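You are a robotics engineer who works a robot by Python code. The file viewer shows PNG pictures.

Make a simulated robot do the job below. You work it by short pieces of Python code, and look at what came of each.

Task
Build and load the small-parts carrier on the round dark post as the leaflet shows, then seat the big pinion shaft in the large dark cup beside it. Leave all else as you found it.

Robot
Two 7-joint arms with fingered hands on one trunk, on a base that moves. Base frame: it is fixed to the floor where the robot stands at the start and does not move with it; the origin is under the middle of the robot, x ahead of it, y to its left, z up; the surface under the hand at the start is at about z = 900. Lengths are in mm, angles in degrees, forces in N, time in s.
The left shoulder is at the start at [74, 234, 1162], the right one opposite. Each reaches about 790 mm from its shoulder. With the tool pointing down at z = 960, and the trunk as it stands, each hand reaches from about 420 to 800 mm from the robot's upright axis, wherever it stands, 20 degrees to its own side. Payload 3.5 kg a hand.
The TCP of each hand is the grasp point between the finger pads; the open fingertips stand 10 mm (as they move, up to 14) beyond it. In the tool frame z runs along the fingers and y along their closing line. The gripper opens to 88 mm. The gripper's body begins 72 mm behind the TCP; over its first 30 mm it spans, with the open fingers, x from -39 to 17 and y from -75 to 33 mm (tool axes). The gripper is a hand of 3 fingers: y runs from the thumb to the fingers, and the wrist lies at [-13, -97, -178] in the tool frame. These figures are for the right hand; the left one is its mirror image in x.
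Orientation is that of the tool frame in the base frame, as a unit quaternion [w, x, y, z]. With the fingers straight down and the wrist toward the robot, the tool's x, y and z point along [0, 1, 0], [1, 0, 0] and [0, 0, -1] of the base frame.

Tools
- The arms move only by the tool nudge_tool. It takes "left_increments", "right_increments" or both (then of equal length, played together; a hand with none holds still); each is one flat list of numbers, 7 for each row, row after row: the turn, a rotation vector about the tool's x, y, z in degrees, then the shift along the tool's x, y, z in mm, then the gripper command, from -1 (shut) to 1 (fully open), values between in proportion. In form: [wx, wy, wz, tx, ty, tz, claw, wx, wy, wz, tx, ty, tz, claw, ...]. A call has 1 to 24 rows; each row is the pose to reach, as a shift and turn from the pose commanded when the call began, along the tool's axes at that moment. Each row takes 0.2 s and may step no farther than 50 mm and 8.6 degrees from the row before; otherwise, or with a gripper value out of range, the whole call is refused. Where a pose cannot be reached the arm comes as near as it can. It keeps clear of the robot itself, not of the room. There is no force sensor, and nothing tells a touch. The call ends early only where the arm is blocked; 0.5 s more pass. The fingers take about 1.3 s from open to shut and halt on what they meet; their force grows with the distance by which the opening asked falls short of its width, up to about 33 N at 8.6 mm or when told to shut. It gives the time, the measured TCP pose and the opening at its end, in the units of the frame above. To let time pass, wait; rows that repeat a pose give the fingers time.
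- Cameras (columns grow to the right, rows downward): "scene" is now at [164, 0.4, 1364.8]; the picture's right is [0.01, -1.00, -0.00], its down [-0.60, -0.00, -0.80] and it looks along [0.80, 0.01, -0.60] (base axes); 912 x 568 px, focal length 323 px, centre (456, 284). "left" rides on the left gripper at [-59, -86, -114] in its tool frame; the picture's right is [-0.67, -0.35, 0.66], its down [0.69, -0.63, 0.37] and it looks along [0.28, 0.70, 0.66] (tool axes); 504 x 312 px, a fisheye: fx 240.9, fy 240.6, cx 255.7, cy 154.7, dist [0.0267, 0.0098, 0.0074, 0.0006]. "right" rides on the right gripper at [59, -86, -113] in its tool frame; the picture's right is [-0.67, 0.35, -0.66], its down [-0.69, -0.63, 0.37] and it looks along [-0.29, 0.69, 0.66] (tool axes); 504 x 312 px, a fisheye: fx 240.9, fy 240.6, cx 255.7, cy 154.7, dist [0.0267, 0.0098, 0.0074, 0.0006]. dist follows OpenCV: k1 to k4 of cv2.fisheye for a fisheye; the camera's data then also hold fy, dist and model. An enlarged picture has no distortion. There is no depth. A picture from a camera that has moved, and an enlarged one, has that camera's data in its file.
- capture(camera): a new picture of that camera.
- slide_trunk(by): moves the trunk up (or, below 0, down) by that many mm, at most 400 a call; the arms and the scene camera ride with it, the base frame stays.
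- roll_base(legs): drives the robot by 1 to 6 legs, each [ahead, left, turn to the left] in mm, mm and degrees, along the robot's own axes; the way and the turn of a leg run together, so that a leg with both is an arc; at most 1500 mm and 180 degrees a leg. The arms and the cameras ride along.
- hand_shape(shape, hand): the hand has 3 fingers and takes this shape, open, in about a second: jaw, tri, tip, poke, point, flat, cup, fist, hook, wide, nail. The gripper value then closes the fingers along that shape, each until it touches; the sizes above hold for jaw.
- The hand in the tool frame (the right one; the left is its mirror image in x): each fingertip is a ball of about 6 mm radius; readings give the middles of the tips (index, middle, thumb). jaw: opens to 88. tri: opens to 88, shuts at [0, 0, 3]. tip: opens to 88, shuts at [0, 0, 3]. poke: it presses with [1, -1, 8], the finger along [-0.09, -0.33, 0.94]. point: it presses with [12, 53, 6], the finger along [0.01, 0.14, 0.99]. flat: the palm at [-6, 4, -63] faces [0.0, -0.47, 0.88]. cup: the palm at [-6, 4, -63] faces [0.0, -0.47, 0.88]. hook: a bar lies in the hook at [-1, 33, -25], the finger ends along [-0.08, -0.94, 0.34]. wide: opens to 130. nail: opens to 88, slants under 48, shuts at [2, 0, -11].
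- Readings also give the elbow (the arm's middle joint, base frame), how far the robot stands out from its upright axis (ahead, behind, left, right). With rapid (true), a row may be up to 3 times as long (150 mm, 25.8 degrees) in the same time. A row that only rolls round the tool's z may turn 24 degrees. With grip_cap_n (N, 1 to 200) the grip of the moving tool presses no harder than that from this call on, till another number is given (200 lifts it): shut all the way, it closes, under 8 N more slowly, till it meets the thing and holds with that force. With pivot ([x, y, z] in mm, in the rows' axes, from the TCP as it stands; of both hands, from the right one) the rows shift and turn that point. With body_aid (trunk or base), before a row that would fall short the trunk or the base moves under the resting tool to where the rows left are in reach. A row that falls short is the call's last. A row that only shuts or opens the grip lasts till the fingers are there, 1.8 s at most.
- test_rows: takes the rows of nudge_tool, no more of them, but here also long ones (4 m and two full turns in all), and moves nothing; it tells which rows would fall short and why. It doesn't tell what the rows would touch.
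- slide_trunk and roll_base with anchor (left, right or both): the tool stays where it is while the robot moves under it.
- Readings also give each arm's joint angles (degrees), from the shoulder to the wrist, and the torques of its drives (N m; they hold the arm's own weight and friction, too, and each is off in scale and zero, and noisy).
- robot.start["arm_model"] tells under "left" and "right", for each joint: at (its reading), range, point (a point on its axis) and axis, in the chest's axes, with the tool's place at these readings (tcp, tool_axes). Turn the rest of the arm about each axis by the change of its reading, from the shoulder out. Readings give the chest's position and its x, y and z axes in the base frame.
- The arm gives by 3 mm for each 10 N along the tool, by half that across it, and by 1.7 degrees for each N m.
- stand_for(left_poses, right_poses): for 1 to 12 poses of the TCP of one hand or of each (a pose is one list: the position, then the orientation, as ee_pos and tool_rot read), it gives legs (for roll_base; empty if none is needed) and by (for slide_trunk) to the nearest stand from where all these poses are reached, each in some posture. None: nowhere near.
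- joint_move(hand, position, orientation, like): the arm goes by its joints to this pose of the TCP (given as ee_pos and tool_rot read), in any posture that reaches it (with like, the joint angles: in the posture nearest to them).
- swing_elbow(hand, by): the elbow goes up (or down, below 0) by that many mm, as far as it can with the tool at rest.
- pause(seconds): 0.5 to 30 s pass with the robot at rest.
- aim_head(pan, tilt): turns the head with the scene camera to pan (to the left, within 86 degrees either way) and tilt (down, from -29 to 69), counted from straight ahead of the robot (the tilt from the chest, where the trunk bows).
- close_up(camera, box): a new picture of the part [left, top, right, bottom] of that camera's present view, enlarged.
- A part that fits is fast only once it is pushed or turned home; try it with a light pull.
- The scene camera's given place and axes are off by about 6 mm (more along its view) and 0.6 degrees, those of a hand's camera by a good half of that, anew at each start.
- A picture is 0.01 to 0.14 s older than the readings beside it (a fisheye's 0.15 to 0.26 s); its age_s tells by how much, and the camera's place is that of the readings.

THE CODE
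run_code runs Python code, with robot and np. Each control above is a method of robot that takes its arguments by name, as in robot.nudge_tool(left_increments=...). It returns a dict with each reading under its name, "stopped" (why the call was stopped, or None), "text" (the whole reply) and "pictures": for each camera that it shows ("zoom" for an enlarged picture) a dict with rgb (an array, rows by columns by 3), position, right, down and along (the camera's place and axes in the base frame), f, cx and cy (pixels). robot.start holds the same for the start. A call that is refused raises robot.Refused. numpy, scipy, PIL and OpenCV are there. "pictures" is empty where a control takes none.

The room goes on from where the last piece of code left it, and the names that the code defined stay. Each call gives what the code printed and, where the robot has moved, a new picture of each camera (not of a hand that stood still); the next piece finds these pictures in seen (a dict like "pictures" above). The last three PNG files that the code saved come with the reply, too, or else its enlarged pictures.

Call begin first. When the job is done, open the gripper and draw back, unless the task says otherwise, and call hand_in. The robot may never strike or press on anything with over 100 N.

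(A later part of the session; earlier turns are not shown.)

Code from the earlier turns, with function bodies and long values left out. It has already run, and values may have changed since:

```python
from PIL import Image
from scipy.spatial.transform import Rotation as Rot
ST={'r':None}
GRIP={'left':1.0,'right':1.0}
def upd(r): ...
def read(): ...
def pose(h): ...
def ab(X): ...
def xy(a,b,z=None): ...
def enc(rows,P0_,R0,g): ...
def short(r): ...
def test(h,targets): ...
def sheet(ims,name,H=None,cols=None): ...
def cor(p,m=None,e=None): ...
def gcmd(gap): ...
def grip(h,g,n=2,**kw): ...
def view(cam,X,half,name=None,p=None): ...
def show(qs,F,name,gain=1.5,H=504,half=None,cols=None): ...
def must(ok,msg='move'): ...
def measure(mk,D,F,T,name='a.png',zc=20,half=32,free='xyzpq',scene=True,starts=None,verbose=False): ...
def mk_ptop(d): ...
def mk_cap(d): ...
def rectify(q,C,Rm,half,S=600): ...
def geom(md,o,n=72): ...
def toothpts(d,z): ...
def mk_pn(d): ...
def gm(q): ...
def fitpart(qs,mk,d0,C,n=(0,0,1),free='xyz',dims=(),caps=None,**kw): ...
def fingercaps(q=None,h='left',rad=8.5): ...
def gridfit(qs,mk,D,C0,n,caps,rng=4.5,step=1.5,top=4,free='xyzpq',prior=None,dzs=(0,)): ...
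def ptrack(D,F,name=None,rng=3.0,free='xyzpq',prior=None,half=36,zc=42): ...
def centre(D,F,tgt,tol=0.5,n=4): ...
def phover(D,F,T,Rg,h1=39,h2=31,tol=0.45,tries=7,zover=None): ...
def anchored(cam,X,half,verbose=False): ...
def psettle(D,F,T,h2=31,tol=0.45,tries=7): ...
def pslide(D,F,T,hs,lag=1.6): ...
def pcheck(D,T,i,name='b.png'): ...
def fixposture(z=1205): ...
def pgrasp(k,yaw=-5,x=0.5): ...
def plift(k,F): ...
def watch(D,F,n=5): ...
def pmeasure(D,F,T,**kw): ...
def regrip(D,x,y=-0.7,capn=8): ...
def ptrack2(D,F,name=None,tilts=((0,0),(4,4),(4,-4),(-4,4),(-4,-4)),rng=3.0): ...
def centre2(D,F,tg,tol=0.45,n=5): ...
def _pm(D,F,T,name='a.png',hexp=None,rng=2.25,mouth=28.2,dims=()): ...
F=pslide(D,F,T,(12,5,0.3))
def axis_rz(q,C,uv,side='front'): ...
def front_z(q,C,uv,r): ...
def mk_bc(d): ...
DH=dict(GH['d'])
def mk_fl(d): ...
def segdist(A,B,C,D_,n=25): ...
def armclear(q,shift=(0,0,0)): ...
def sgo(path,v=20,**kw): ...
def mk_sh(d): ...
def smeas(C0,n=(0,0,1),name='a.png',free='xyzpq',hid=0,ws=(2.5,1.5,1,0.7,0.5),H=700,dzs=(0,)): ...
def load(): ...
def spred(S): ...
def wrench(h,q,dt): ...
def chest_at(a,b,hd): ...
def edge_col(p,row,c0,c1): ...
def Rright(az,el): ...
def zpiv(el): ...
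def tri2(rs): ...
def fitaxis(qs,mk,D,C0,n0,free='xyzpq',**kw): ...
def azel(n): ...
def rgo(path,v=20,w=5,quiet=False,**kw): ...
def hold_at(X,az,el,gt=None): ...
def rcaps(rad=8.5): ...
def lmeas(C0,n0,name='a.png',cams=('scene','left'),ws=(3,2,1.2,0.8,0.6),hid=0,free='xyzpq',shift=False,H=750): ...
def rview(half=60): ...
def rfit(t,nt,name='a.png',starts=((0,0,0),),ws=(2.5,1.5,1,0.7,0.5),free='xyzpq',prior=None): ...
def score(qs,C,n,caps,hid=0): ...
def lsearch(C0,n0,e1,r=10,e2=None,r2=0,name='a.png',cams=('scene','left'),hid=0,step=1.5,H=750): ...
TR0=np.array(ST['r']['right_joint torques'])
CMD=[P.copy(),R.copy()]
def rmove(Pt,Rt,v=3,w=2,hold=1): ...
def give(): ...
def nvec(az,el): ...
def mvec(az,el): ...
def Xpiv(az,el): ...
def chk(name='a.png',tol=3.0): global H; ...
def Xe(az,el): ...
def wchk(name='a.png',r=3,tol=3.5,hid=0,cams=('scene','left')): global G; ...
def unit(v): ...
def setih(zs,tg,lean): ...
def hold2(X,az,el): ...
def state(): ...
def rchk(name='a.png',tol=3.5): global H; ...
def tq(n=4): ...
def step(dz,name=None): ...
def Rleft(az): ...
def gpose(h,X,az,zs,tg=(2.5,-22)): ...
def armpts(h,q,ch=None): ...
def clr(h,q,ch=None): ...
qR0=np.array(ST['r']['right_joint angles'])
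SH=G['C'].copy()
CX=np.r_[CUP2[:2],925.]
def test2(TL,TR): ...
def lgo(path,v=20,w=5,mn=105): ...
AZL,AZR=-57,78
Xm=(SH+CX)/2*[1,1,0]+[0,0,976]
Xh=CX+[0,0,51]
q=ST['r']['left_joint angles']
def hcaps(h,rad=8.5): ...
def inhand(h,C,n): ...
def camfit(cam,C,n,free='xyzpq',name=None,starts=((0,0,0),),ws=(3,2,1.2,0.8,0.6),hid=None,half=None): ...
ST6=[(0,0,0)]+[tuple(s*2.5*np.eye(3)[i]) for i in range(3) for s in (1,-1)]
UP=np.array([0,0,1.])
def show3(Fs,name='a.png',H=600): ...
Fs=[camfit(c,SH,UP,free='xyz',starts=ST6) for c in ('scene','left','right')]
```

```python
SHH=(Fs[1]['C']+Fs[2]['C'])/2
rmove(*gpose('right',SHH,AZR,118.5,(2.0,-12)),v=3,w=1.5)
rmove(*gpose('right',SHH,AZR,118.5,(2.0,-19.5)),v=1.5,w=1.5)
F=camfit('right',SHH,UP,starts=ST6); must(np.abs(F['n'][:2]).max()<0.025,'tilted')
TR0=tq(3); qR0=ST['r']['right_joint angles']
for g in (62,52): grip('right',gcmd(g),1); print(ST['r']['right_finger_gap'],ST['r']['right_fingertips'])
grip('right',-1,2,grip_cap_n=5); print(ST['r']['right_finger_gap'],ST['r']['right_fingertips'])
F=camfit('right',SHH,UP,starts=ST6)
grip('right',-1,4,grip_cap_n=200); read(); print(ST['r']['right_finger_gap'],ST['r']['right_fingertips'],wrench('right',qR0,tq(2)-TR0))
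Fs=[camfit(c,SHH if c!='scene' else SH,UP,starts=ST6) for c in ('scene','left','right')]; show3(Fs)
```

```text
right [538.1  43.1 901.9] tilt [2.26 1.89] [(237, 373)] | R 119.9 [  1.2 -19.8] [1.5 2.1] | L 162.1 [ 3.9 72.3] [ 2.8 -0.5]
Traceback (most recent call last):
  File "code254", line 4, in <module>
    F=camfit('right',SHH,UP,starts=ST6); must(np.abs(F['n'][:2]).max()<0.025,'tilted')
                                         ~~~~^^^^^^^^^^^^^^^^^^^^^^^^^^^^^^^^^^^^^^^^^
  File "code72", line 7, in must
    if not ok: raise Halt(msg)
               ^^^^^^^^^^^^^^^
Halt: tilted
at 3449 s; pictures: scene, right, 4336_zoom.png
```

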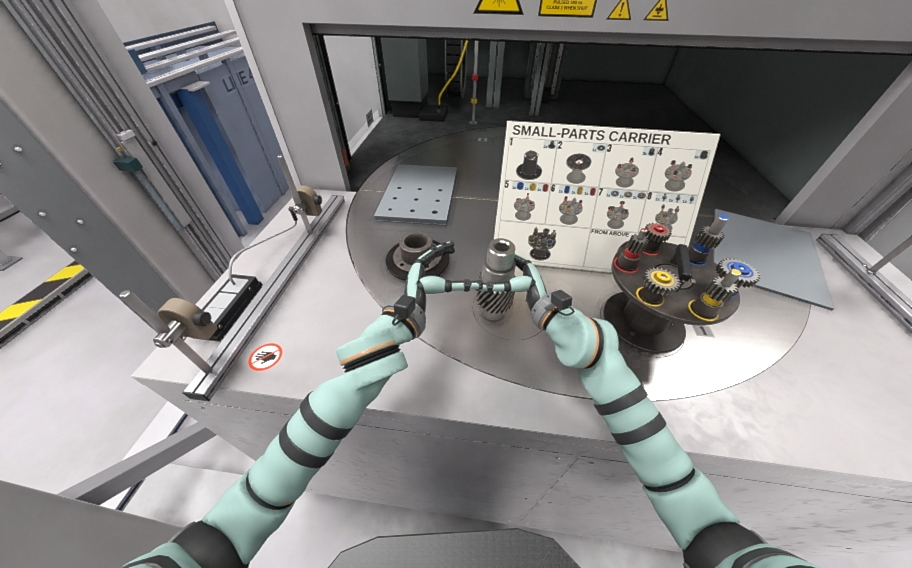

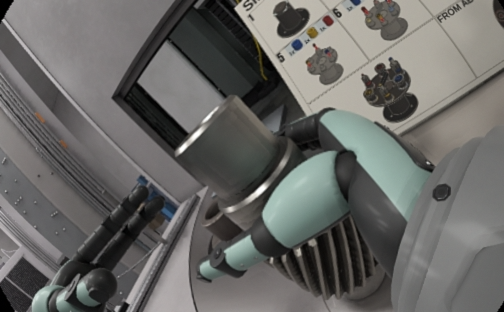

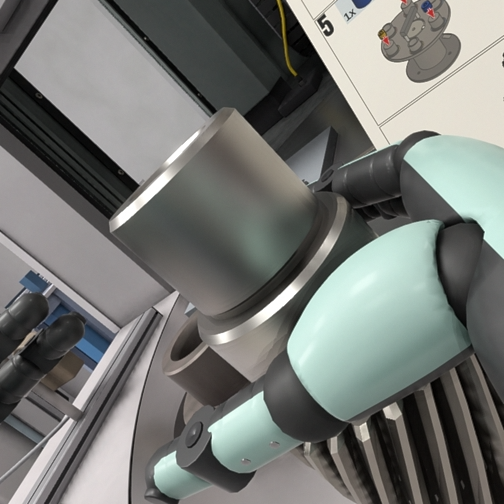

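```python
Fs=[camfit(c,SHH if c!='scene' else SH,UP,starts=ST6) for c in ('scene','left')]
Fs+=[camfit(c,SHH if c!='scene' else SH,UP,starts=ST6,free='xyz') for c in ('scene','left','right')]; show3(Fs[2:])
```

```text
scene [543.2  47.6 903.6] tilt [ 0.2  -0.04] [(414, 518)] | R 118.0 [  1.8 -19.2] [-0.1 -0.3] | L 160.2 [ 2.8 72.8] [0.1 0. ]
left [545.3  46.9 901.8] tilt [-0.16  0.02] [(289, 342)] | R 119.9 [  3.2 -19.4] [-0.5 -0.3] | L 162.0 [ 3.4 73.7] [-0.2 -0.2]
scene [542.9  47.5 904.4] tilt [0. 0.] [(423, 518)] | R 117.3 [  1.1 -19.3] [-0.3 -0.3] | L 159.5 [ 2.1 72.2] [-0.1 -0.1]
left [544.7  47.  901.8] tilt [0. 0.] [(279, 341)] | R 119.8 [  3.  -19.4] [-0.3 -0.3] | L 162.0 [ 3.4 73.6] [-0.1 -0.1]
right [543.7  47.8 902.6] tilt [0. 0.] [(256, 374)] | R 119.1 [  1.8 -18.9] [-0.3 -0.3] | L 161.2 [ 2.9 72.4] [-0.1 -0.1]
at 3461 s; pictures: a.png
```

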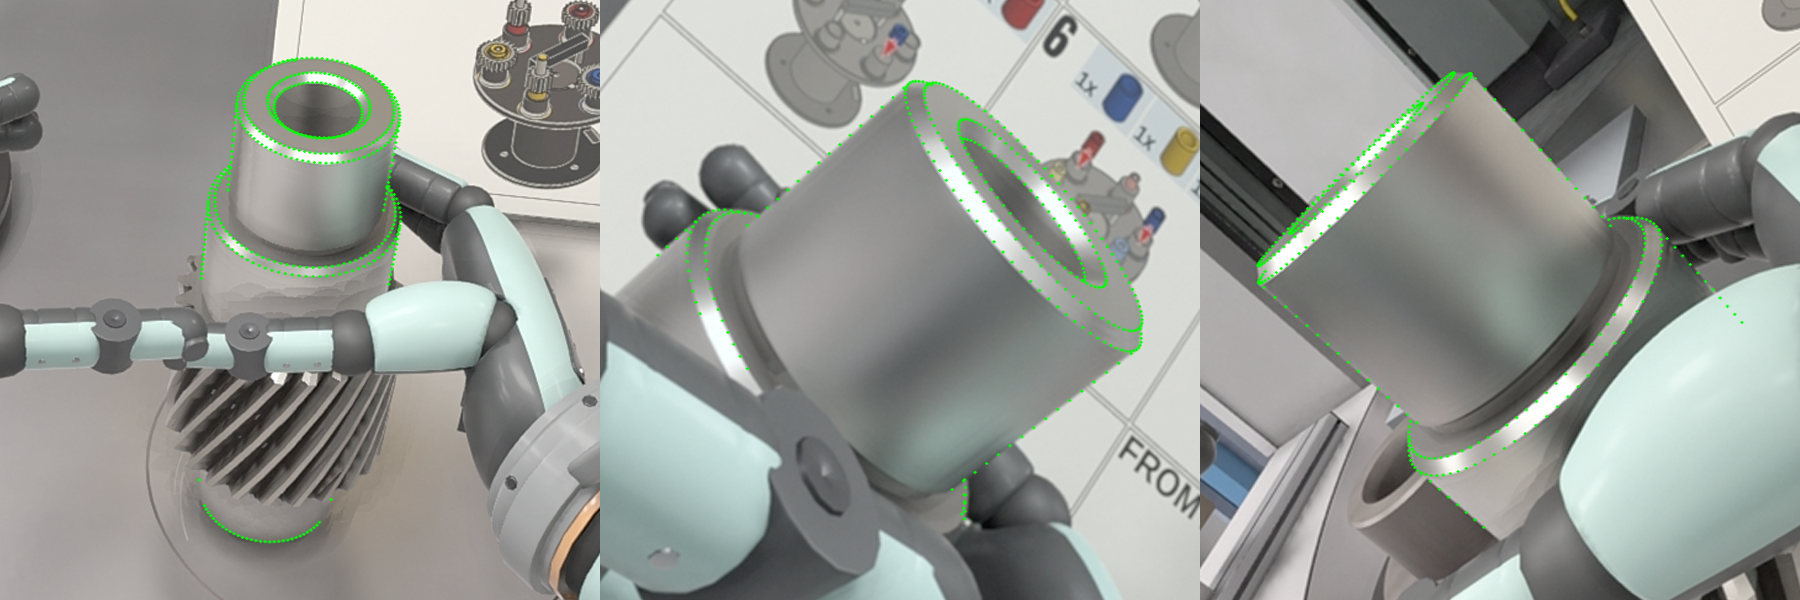

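```python
rmove(*gpose('right',SHH,AZR,118.5,(2.0,-21)),v=1,w=1.5)
TR0=tq(3); qR0=ST['r']['right_joint angles']
for g in (62,50): grip('right',gcmd(g),1); print(ST['r']['right_finger_gap'],ST['r']['right_fingertips'])
grip('right',-1,2,grip_cap_n=5); print(ST['r']['right_finger_gap'],ST['r']['right_fingertips'])
F=camfit('scene',SH,UP,starts=ST6)
grip('right',-1,4,grip_cap_n=200); read(); print(ST['r']['right_finger_gap'],ST['r']['right_fingertips'],wrench('right',qR0,tq(2)-TR0))
Fs=[camfit(c,SHH if c!='scene' else SH,UP,starts=ST6) for c in ('scene','left','right')]; show3(Fs)
```

```text
61.0 [[5.4, 38.2, 2.9], [-9.4, 38.1, 4.1], [-0.2, -36.4, 1.8]]
48.8 [[4.6, 30.0, 2.6], [-9.0, 31.6, 2.7], [0.6, -30.4, 3.1]]
38.4 [[4.5, 26.4, 3.4], [-9.3, 22.3, 2.6], [0.4, -25.0, 1.9]]
scene [543.   47.7 903.9] tilt [ 0.16 -0.04] [(427, 512)] | R 116.3 [ -0.4 -21.7] [0.1 0.4] | L 159.9 [ 2.3 72.8] [ 0. -0.]
32.4 [[3.9, 22.5, 1.2], [-9.3, 19.9, 3.9], [-0.4, -21.4, 1.7]] (array([-0.1, -6.1, -2. ]), array([-0.16, -0.1 ,  0.07]))
scene [543.1  47.6 903.8] tilt [ 0.17 -0.06] [(432, 511)] | R 114.3 [  0.6 -22.7] [-0.2  0.4] | L 160.5 [ 2.4 73.2] [0.1 0.1]
left [544.4  47.4 902. ] tilt [-0.16 -0.09] [(292, 337)] | R 116.1 [  1.3 -22.8] [-0.5  0.3] | L 162.3 [ 2.5 73.7] [-0.2 -0.1]
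right [545.3  47.3 901.9] tilt [-0.16  0.15] [(287, 374)] | R 116.2 [  2.  -22.3] [-0.6  0.6] | L 162.4 [ 3.6 73.7] [-0.1 -0.3]
at 3474 s; pictures: scene, right, a.png
```

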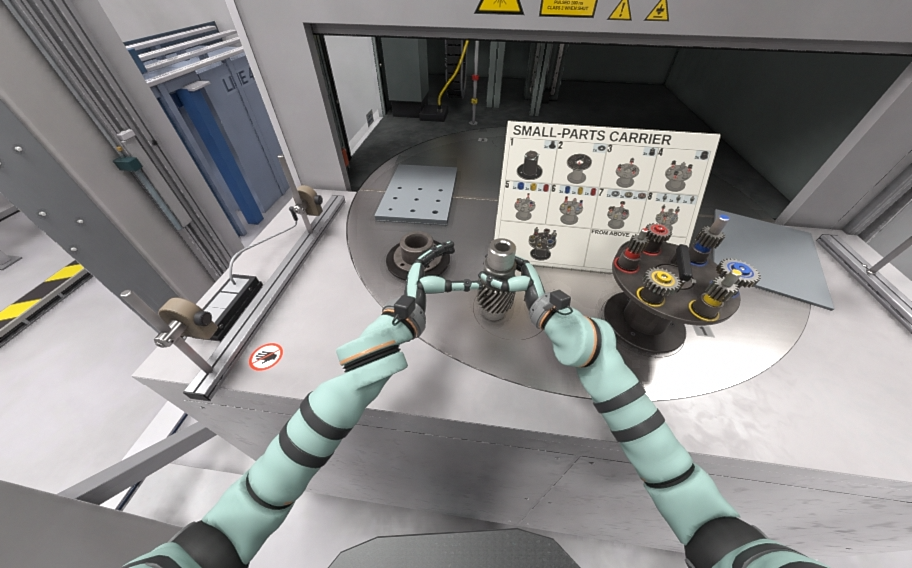

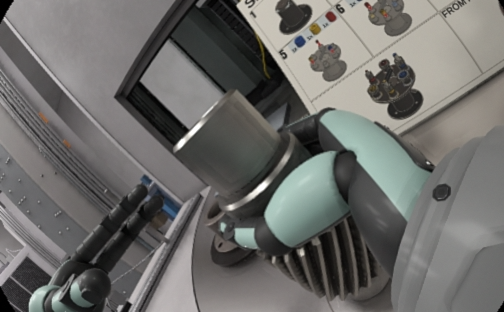

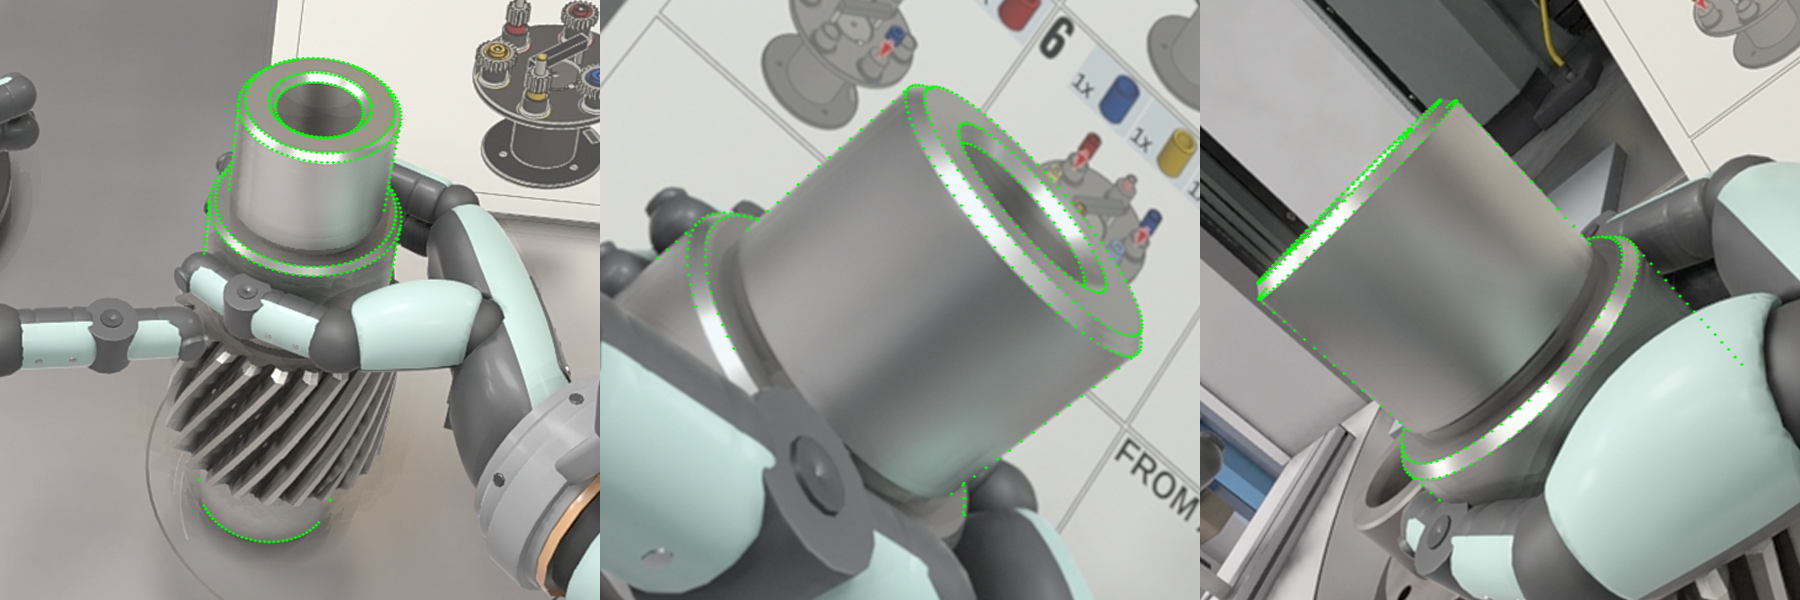

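```python
SHL=Fs[1]['C']*[1,1,1]; SHL[:2]=(Fs[1]['C']+Fs[1]['n']*155)[:2]
grip('left',gcmd(72),2)
print(test('left',[gpose('left',SHL,AZL,156,(2.0,d)) for d in (40,10,-10,-24)]))
lgo([gpose('left',SHL,AZL,157,(2.0,35))],v=5,w=1.5); lgo([gpose('left',SHL,AZL,157,(2.0,5))],v=3,w=1.5)
Fs=[camfit(c,SHH if c!='scene' else SH,UP,starts=ST6) for c in ('scene','left','right')]; show3(Fs)
```

```text
every row is in reach
left fingertips at the last pose, as now bent (base frame): [[583.0, -109.0, 1062.0], [583.0, -108.0, 1048.0], [502.0, -134.0, 1057.0]]
[ 523.   76. 1057.] [25.1, 4.9, -32.7, 105.2, -4.3, -36.8, 126.5] elbow [120. 321. 937.] post 283
[ 539.   51. 1060.] [27.9, 0.3, -32.3, 99.4, -6.9, -35.1, 125.9] elbow [135. 297. 943.] post 295
scene [542.9  47.7 904. ] tilt [ 0.14 -0.07] [(346, 415)] | R 114.3 [  0.3 -22.9] [-0.2  0.4] | L 155.9 [1.8 5.4] [0.3 0.3]
left [546.3  46.  900.4] tilt [-0.06 -0.12] [(232, 273)] | R 117.9 [  3.5 -24. ] [-0.4  0.3] | L 159.6 [3.2 8.4] [0.1 0.2]
right [542.   44.9 901.5] tilt [1.14 1.04] [(266, 350)] | R 116.9 [  1.5 -23.1] [0.5 1.7] | L 158.5 [3.5 6.1] [ 1.7 -0.1]
at 3480 s; pictures: scene, left, a.png
```

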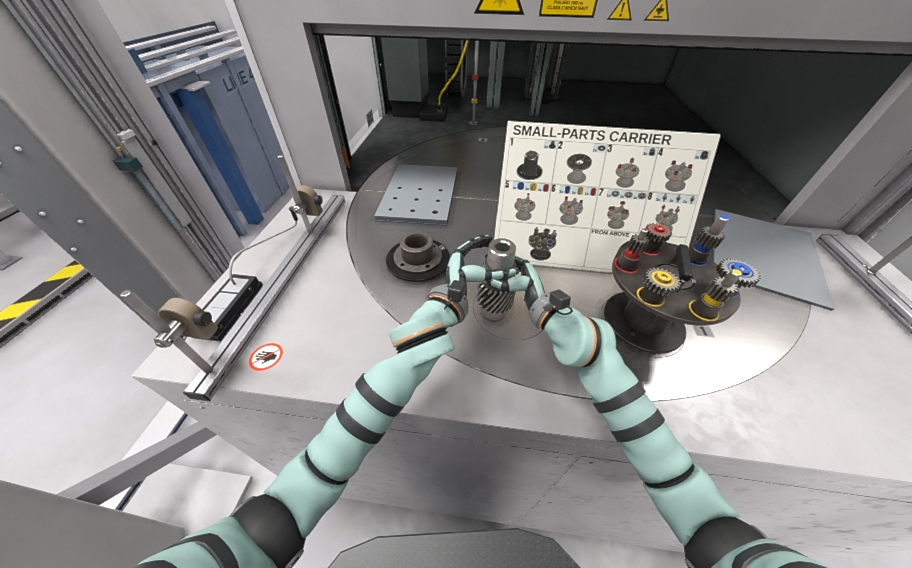

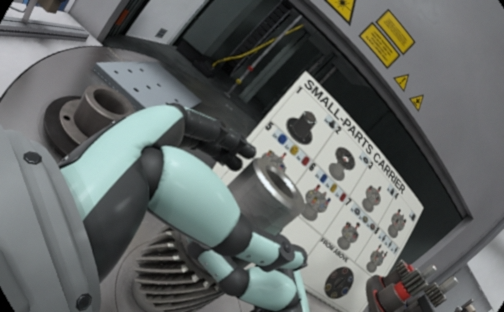

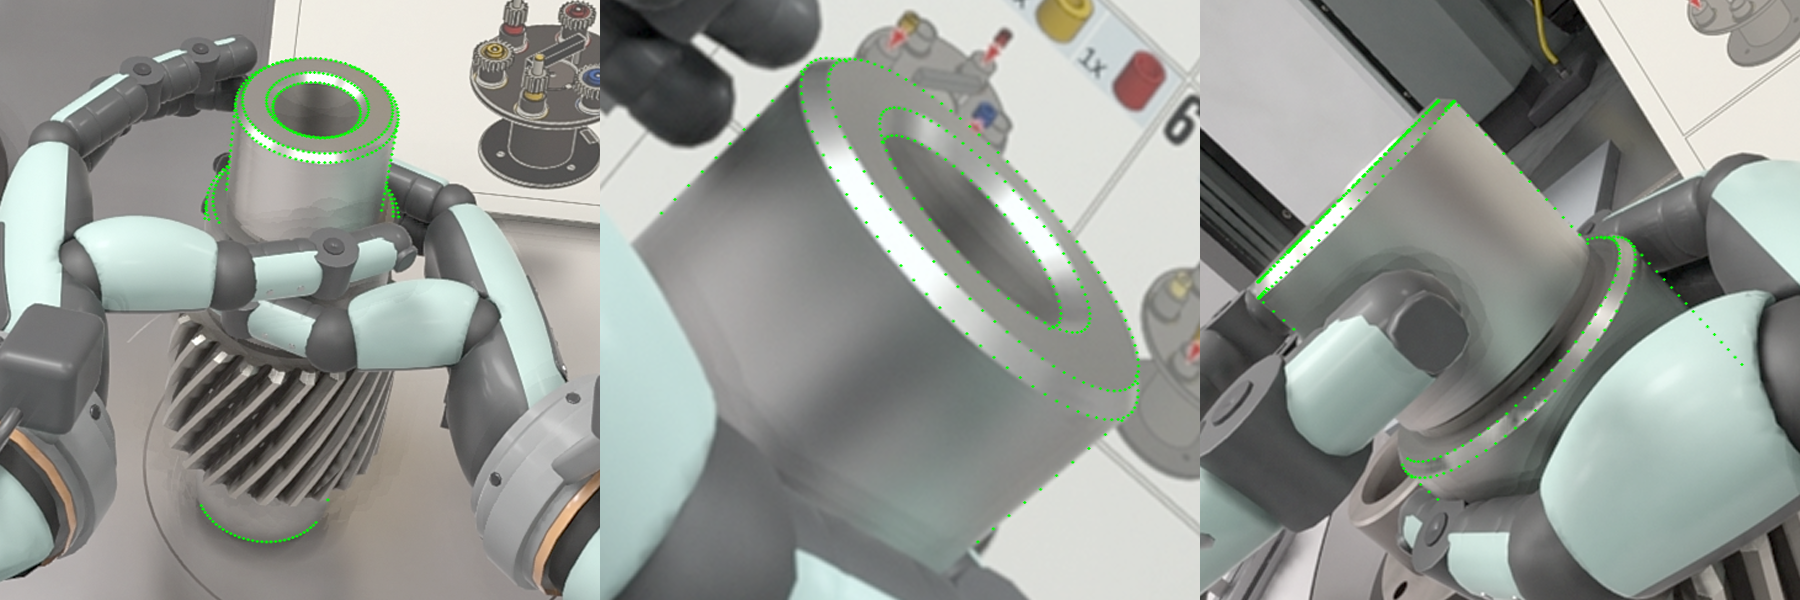

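```python
lgo([gpose('left',SHL,AZL,155,(1.5,-12))],v=2.5,w=1.5); lgo([gpose('left',SHL,AZL,155,(1.5,-25))],v=1.5,w=1.5)
Fs=[camfit(c,SHH if c!='scene' else SH,UP,starts=ST6) for c in ('scene','left','right')]; show3(Fs)
print(ST['r']['left_fingertips'],ST['r']['right_fingertips'],wrench('right',qR0,tq(2)-TR0))
```

```text
[ 549.   36. 1056.] [30.2, -1.3, -33.1, 95.1, -10.9, -33.7, 129.2] elbow [147. 288. 950.] post 296
[ 557.   25. 1058.] [32.6, -2.0, -34.1, 92.6, -12.8, -34.7, 133.0] elbow [157. 283. 956.] post 294
scene [542.7  47.6 904.4] tilt [ 0.06 -0.13] [(292, 349)] | R 115.4 [ -0.8 -24.4] [-0.6  0.4] | L 153.4 [  0.5 -26.6] [-0.4  0.2]
left [543.7  47.9 902.6] tilt [-0.05 -0.11] [(231, 288)] | R 117.2 [ -0.1 -23.9] [-0.7  0.4] | L 155.2 [  1.3 -26.5] [-0.5  0.1]
right [542.3  45.6 901.6] tilt [1.15 0.76] [(179, 233)] | R 118.2 [  1.  -24.2] [0.3 1.5] | L 156.2 [  2.8 -25.5] [1. 0.]
[[-4.8, 42.0, 3.7], [9.8, 42.1, 3.1], [-0.4, -42.8, 3.2]] [[5.5, 22.8, 2.1], [-7.8, 18.0, 3.1], [-0.4, -21.4, 1.7]] (array([-0.6, -7.1, -0.9]), array([-0.44, -0.21,  0.49]))
at 3485 s; pictures: scene, left, a.png
```

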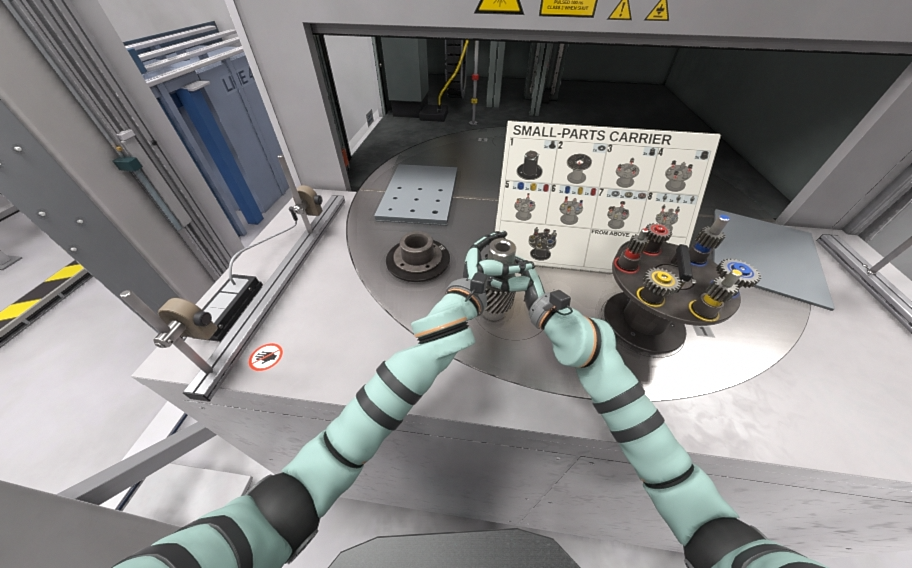

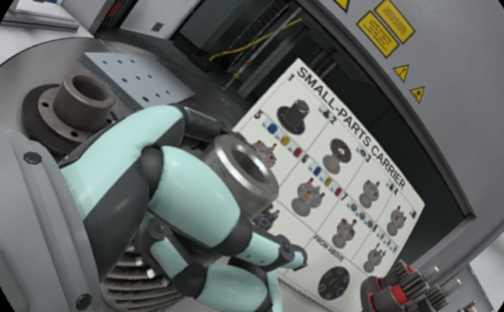

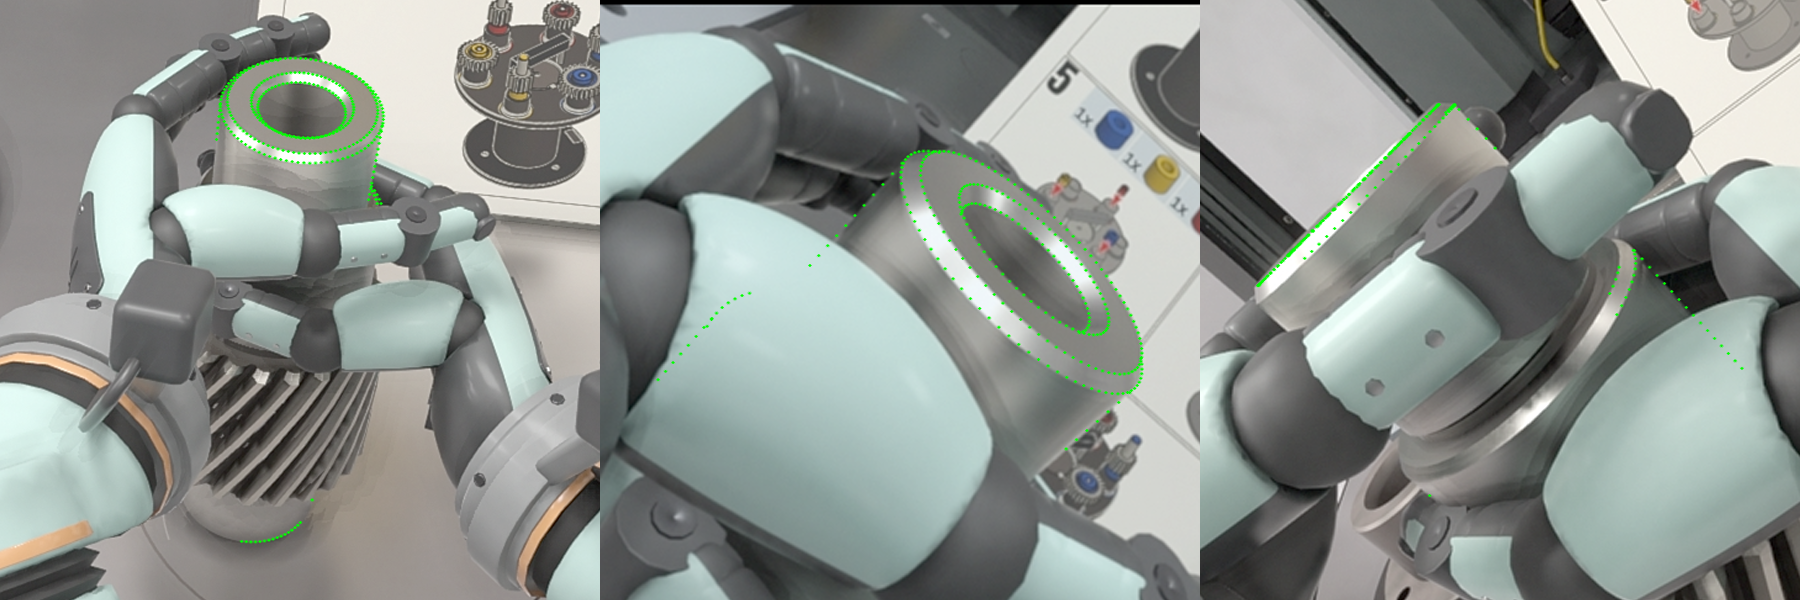

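```python
def tq2(n=3):
    rs=[read() for _ in range(n)]; return {h:np.mean([r[h+'_joint torques'] for r in rs],0) for h in ('left','right')}
TL0=tq2()['left']; qL0=ST['r']['left_joint angles']
for g in (52,38): grip('left',gcmd(g),1); print(ST['r']['left_finger_gap'],ST['r']['left_fingertips'])
grip('left',-1,2,grip_cap_n=5); print(ST['r']['left_finger_gap'],ST['r']['left_fingertips'])
grip('left',-1,4,grip_cap_n=200); read()
def loads():
    t=tq2(2); r=ST['r']; a=wrench('left',r['left_joint angles'],t['left']-TL0)[0]; b=wrench('right',r['right_joint angles'],t['right']-TR0)[0]
    print('  L',a,r['left_finger_gap'],r['left_fingertips'],'\n  R',b,r['right_finger_gap'],r['right_fingertips'],'sum',(a+b).round(1))
loads()
Fs=[camfit(c,SHH if c!='scene' else SH,UP,starts=ST6) for c in ('scene','left')]; show3(Fs,H=800)
```

```text
50.5 [[-4.2, 31.9, 3.0], [9.5, 32.5, 2.7], [0.4, -32.3, 3.0]]
34.0 [[-4.7, 24.3, 3.6], [9.1, 24.9, 3.6], [0.0, -24.9, 3.2]]
21.2 [[-5.2, 18.5, 2.6], [9.5, 10.0, 2.7], [0.2, -18.2, 1.8]]
  L [-2.1  3.9  1.1] 18.9 [[-8.2, 13.3, 1.7], [8.7, 5.9, 1.5], [-0.1, -12.2, -0.1]] 
  R [-1.8 -8.5 -1.2] 31.7 [[6.8, 19.2, 1.7], [-7.9, 16.9, 2.2], [1.0, -20.9, 0.5]] sum [-3.9 -4.6 -0.1]
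scene [542.7  47.4 904.6] tilt [-0.3  -0.23] [(302, 350)] | R 115.4 [ -0.5 -23.8] [-0.7  0.4] | L 152.6 [  1.1 -29.6] [-1.1  0. ]
left [542.4  45.6 901. ] tilt [0.35 0.19] [(215, 271)] | R 119.0 [  0.7 -24.5] [-0.1  0.9] | L 156.1 [  2.1 -28.2] [-0.3  0. ]
at 3493 s; pictures: scene, left, a.png
```

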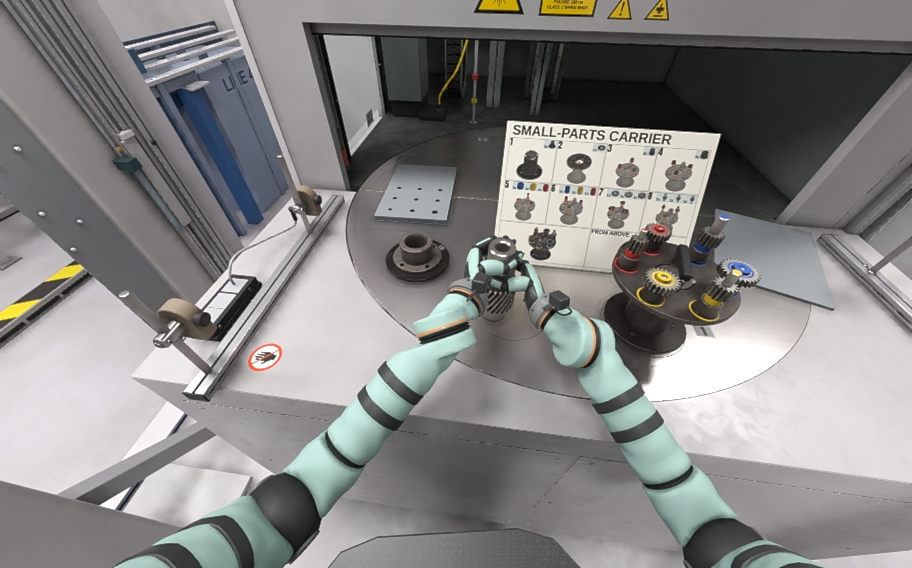

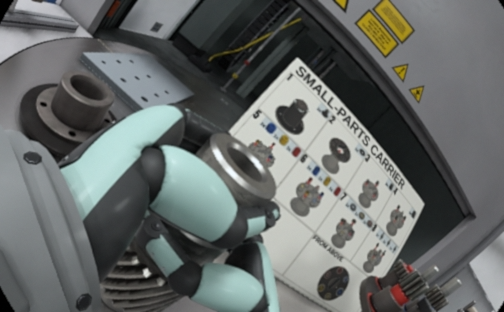

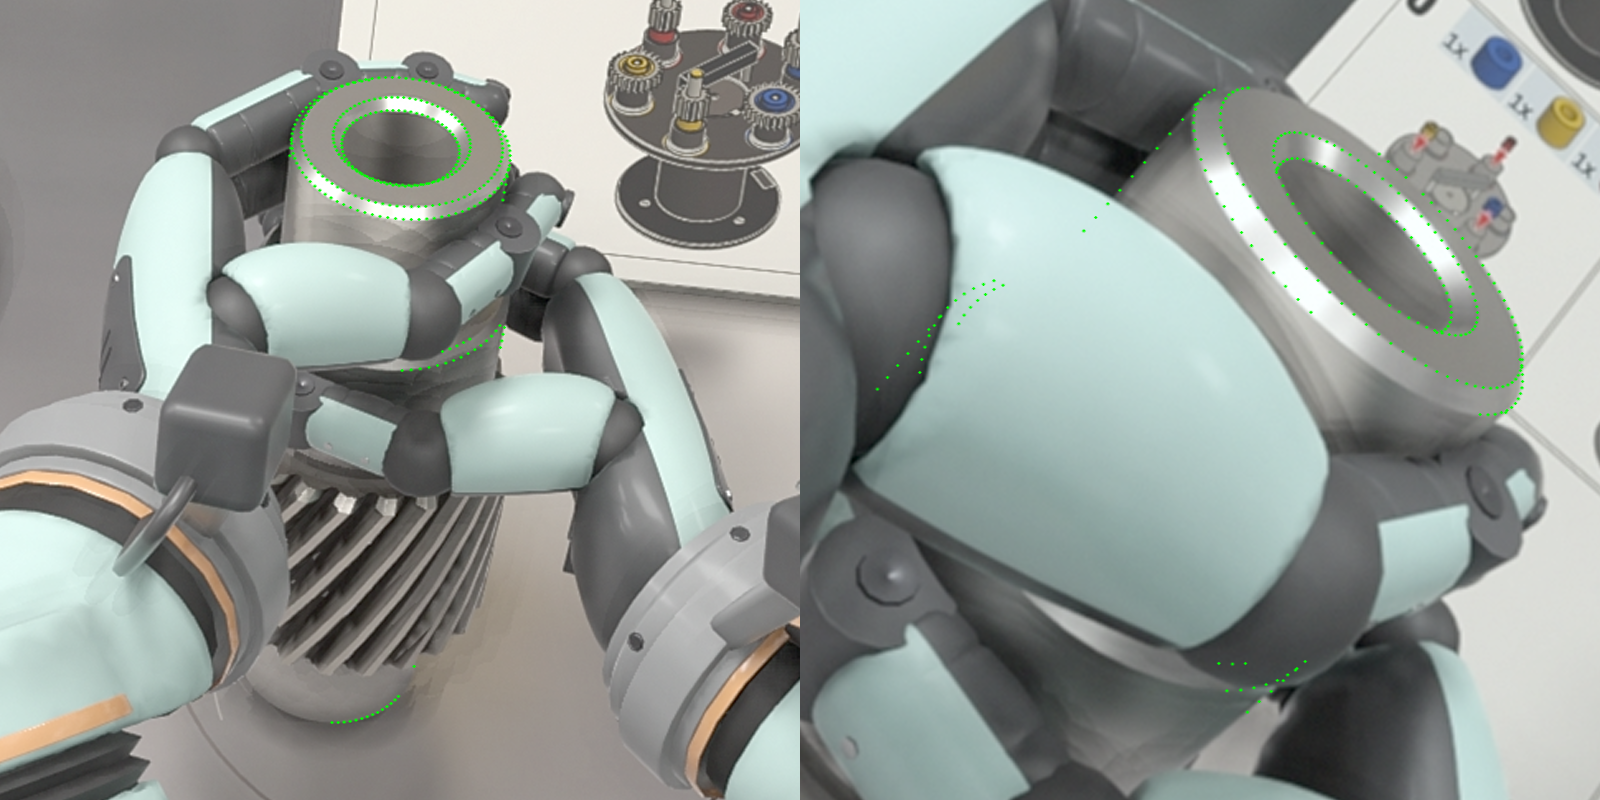

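```python
def both(d,rv=(0,0,0),piv=None,v=1.0,w=0.5,hold=1,dl=(0,0,0)):
    d=np.array(d,float); rv=np.radians(rv); n=max(1,int(np.ceil(max(np.linalg.norm(d)/v,np.degrees(np.linalg.norm(rv))/w)))); must(n+hold<=24,'too many rows'); kw={}; T={}
    for h in ('left','right'):
        P,R=pose(h); c=P if piv is None else piv; rows=[]
        for i in list(range(1,n+1))+[n]*hold:
            Z=Rot.from_rotvec(rv*i/n).as_matrix(); rows.append((c+Z@(P-c)+(d+(np.array(dl) if h=='left' else 0))*i/n,Z@R))
        kw[h+'_increments']=enc(rows,P,R,GRIP[h]); T[h]=rows
    t=test2([T['left'][-1]],[T['right'][-1]]).split('\n')[0]; must(t.startswith('every'),t)
    r=upd(robot.nudge_tool(**kw)); s=short(r); must(not(s or r['stopped']),str(s)); read()
def arms():
    s=''
    for h in ('left','right'):
        q=ST['r'][h+'_joint angles']; W=armpts(h,q); e=segdist(W[3],W[5],xy(316,-400,903),xy(316,600,903),n=90); c=clr(h,q)
        s+=' %s %s elb %s clr %d edge %d'%(h,ab(pose(h)[0]).round(1),ab(W[3]).round(),c,e)
        if not(c>(120 if h=='left' else 75) and e>68): print(s); must(False,'clearance')
    print(s,'rel',ab(pose('left')[0]-pose('right')[0]-DP0).round(1))
DP0=pose('left')[0]-pose('right')[0]
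PRg,RRg=pose('right'); PLg,RLg=pose('left'); FS0=Fs[0]; FL0=Fs[1]; print(GRIP)
def pred(F0,ref):
    d=(pose('left')[0]+pose('right')[0])/2-ref; return F0['C']+d,F0['n']
mid=lambda:(pose('left')[0]+pose('right')[0])/2
FS,FL,REF=FS0,FL0,mid()
def look(name='a.png'):
    global FS,FL,REF
    a=camfit('scene',*pred(FS,REF),starts=ST6); b=camfit('left',*pred(FL,REF),starts=ST6)
    if name: show3([a,b],name,H=750)
    must(a['inl'][0][0]>0.6*a['inl'][0][1] and b['inl'][0][0]>0.5*b['inl'][0][1],'poor fit'); FS,FL,REF=a,b,mid()
for k in range(3):
    both((0,0,3)); arms(); loads(); look(name='a.png' if k==2 else None)
```

```text
{'left': -1, 'right': -1}
 left [ 558.4   21.  1059.5] elb [162. 284. 958.] clr 290 edge 111 right [ 548.7   71.2 1018.8] elb [ 184. -238.  936.] clr 117 edge 71 rel [ 0.2 -1.3  3.8]
  L [-1.7  6.6  0. ] 19.3 [[-1.8, 11.8, 0.3], [9.4, 5.1, 1.4], [1.1, -10.7, -1.1]] 
  R [ -1.8 -11.7   6.1] 31.6 [[5.4, 20.1, 1.5], [-7.9, 16.9, 2.2], [0.0, -21.5, 0.9]] sum [-3.5 -5.1  6.1]
scene [542.6  47.6 904.6] tilt [-0.18  0.01] [(309, 358)] | R 114.0 [ -1.5 -24.4] [-0.9  0.5] | L 154.9 [  0.5 -31.1] [-0.4 -0. ]
left [543.9  47.1 902.4] tilt [-0.13 -0.13] [(239, 318)] | R 116.2 [  0.  -24.9] [-0.8  0.4] | L 157.1 [  1.2 -29.6] [-0.4  0.1]
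 left [ 557.6   20.  1063.7] elb [163. 283. 959.] clr 291 edge 112 right [ 548.5   70.2 1021.5] elb [ 184. -237.  935.] clr 117 edge 72 rel [-0.4 -1.2  5.3]
  L [-1.2  7.   3.7] 19.2 [[-0.2, 10.3, 0.3], [8.5, 4.9, 0.2], [3.5, -12.3, -0.9]] 
  R [ 3.3 -9.6 11.4] 31.3 [[4.6, 19.8, 0.6], [-9.0, 17.6, 2.0], [-2.0, -20.4, 0.5]] sum [ 2.1 -2.6 15.1]
scene [544.1  45.1 904.8] tilt [-0.81  0.75] [(306, 347)] | R 116.5 [ -1.3 -24.3] [-1.6  1.1] | L 156.8 [  0.5 -31. ] [-0.7 -0.7]
left [545.1  44.4 902.1] tilt [-0.62  0.66] [(229, 292)] | R 119.1 [  0.2 -24.9] [-1.4  1. ] | L 159.4 [  1.3 -29.4] [-0.6 -0.5]
 left [ 558.8   20.4 1064.3] elb [162. 281. 958.] clr 293 edge 113 right [ 548.7   68.3 1023.3] elb [ 185. -237.  935.] clr 116 edge 73 rel [0.6 1.  4.1]
  L [1.1 5.5 7.8] 19.3 [[-0.2, 10.3, 0.3], [8.9, 2.9, -0.4], [3.5, -12.3, -0.9]] 
  R [ 3.  -8.  15.7] 31.3 [[4.6, 19.8, 0.6], [-9.0, 17.6, 2.0], [-4.9, -20.3, -0.1]] sum [ 4.1 -2.5 23.5]
scene [546.7  40.2 905.8] tilt [-2.04  2.62] [(289, 336)] | R 117.6 [ -1.4 -23.5] [-3.3  2.6] | L 158.3 [ -0.3 -32.3] [-1.  -2.8]
left [548.4  39.  903. ] tilt [-2.05  2.56] [(231, 289)] | R 120.4 [  0.4 -24.3] [-3.3  2.5] | L 161.2 [  0.4 -30.4] [-1.  -2.8]
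at 3502 s; pictures: scene, right, left, a.png
```

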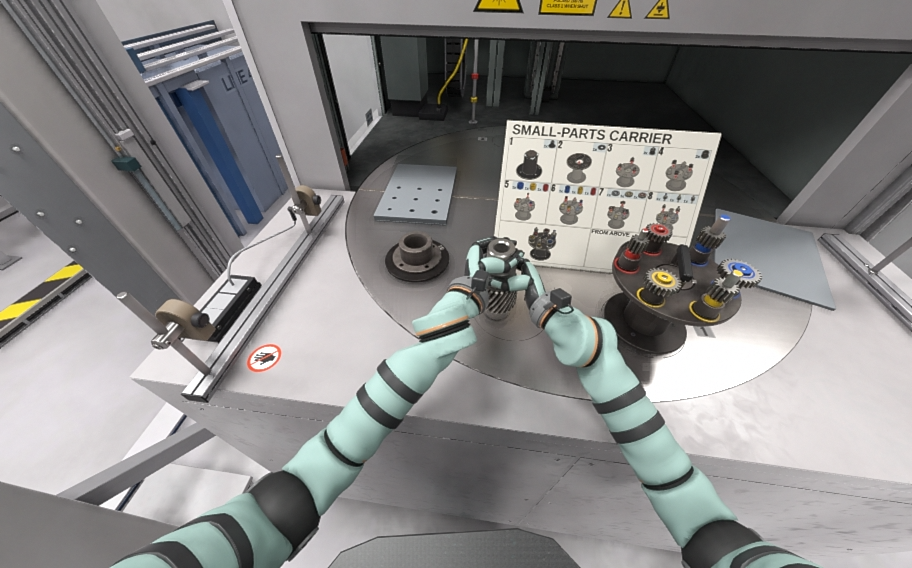

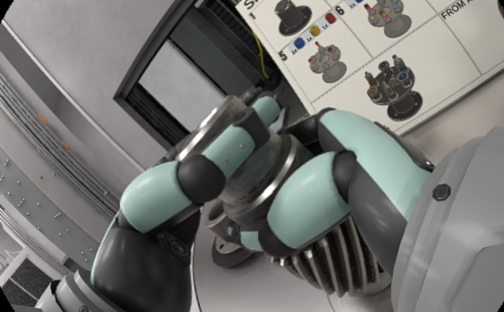

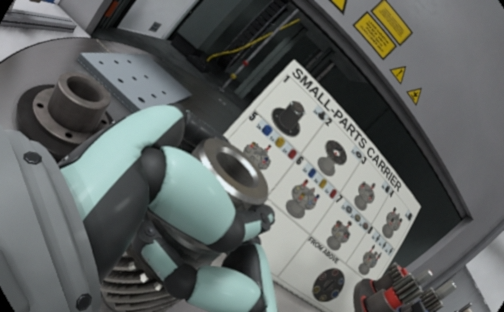

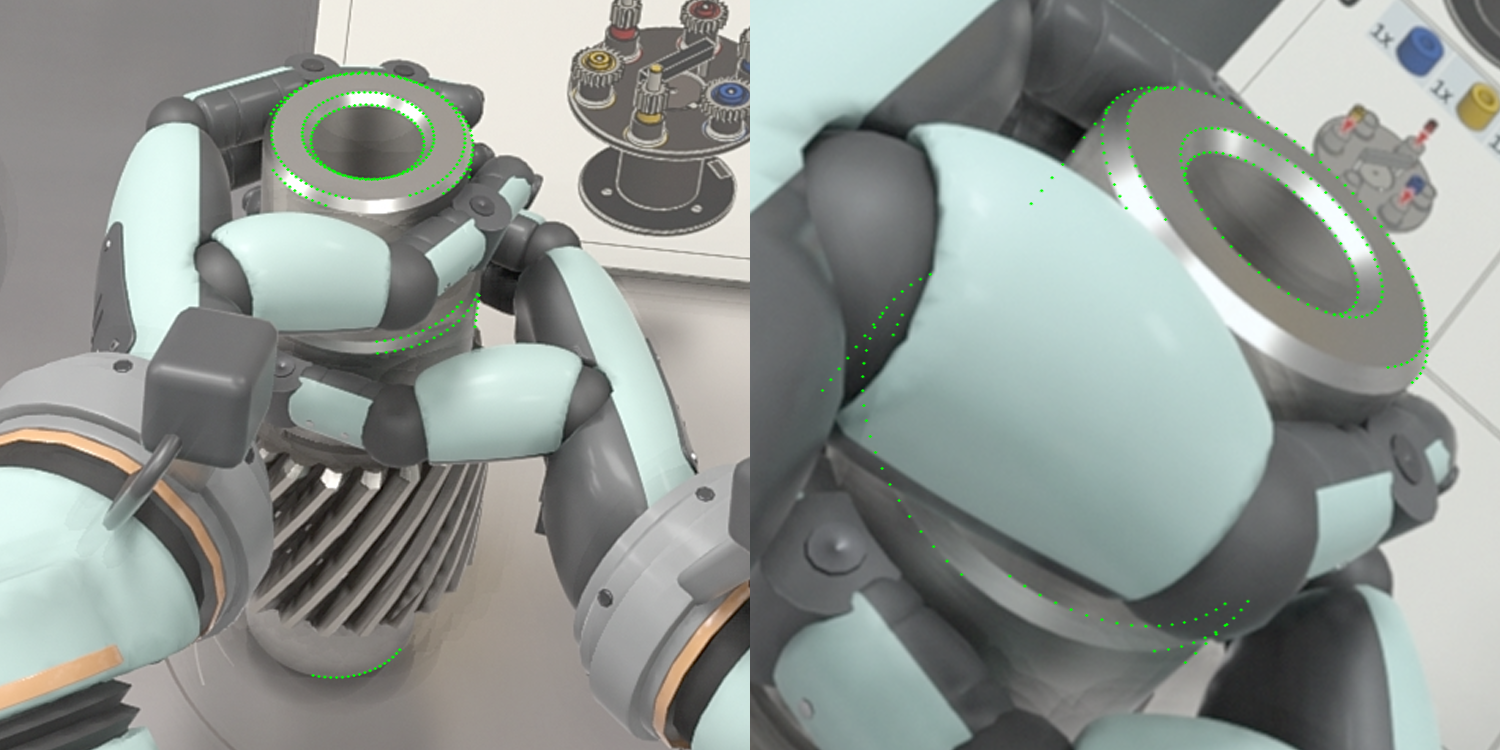

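```python
for k in range(2):
    both((0,0,3)); arms(); loads(); look(name='a.png' if k==1 else None)
    must(inhand('left',FL['C'],FL['n'])[0]<165,'slipping')
```

```text
left [ 559.9   20.9 1064.7] elb [163. 282. 958.] clr 292 edge 113 right [ 549.7   69.1 1026.5] elb [ 187. -238.  935.] clr 115 edge 73 rel [0.6 0.7 1.3]
  L [ 4.9  5.3 10.5] 18.3 [[-5.3, 8.8, 0.5], [8.2, 3.6, -1.9], [2.5, -12.0, -0.4]] 
  R [ 0.2 -9.1 15.3] 30.8 [[3.5, 19.9, 0.9], [-9.0, 17.6, 2.0], [-4.4, -18.9, 0.4]] sum [ 5.1 -3.8 25.8]
scene [549.6  38.3 908. ] tilt [-3.01  3.36] [(282, 324)] | R 118.6 [ -1.4 -24.7] [-4.   3.1] | L 156.7 [ -1.5 -32.4] [-1.6 -4. ]
left [551.8  39.3 905.6] tilt [-3.24  2.86] [(215, 271)] | R 121.1 [  0.1 -24.3] [-4.2  2.6] | L 159.1 [ -0.4 -31.4] [-2.  -3.7]
 left [ 560.9   21.1 1068. ] elb [165. 282. 959.] clr 290 edge 113 right [ 550.2   70.7 1028. ] elb [ 187. -237.  935.] clr 115 edge 73 rel [ 1.1 -0.7  3.1]
  L [ 3.7  4.7 10.1] 18.7 [[-5.0, 9.8, 1.8], [8.2, 3.6, -1.9], [2.5, -12.0, -0.4]] 
  R [ 2.4 -8.  15.9] 30.9 [[3.5, 19.9, 0.9], [-9.7, 16.8, 2.0], [-3.4, -20.1, -0.5]] sum [ 6.1 -3.3 26. ]
scene [548.1  37.9 910.2] tilt [-2.13  3.57] [(268, 313)] | R 118.0 [ -1.3 -26.4] [-3.3  3.4] | L 158.0 [ -1.5 -32.5] [-0.7 -3.8]
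left [550.2  36.8 907.2] tilt [-2.4  3.4] [(170, 217)] | R 121.0 [  0.3 -27.3] [-3.5  3.2] | L 161.1 [ -1.3 -30.7] [-1.  -3.8]
at 3507 s; pictures: scene, right, left, a.png
```

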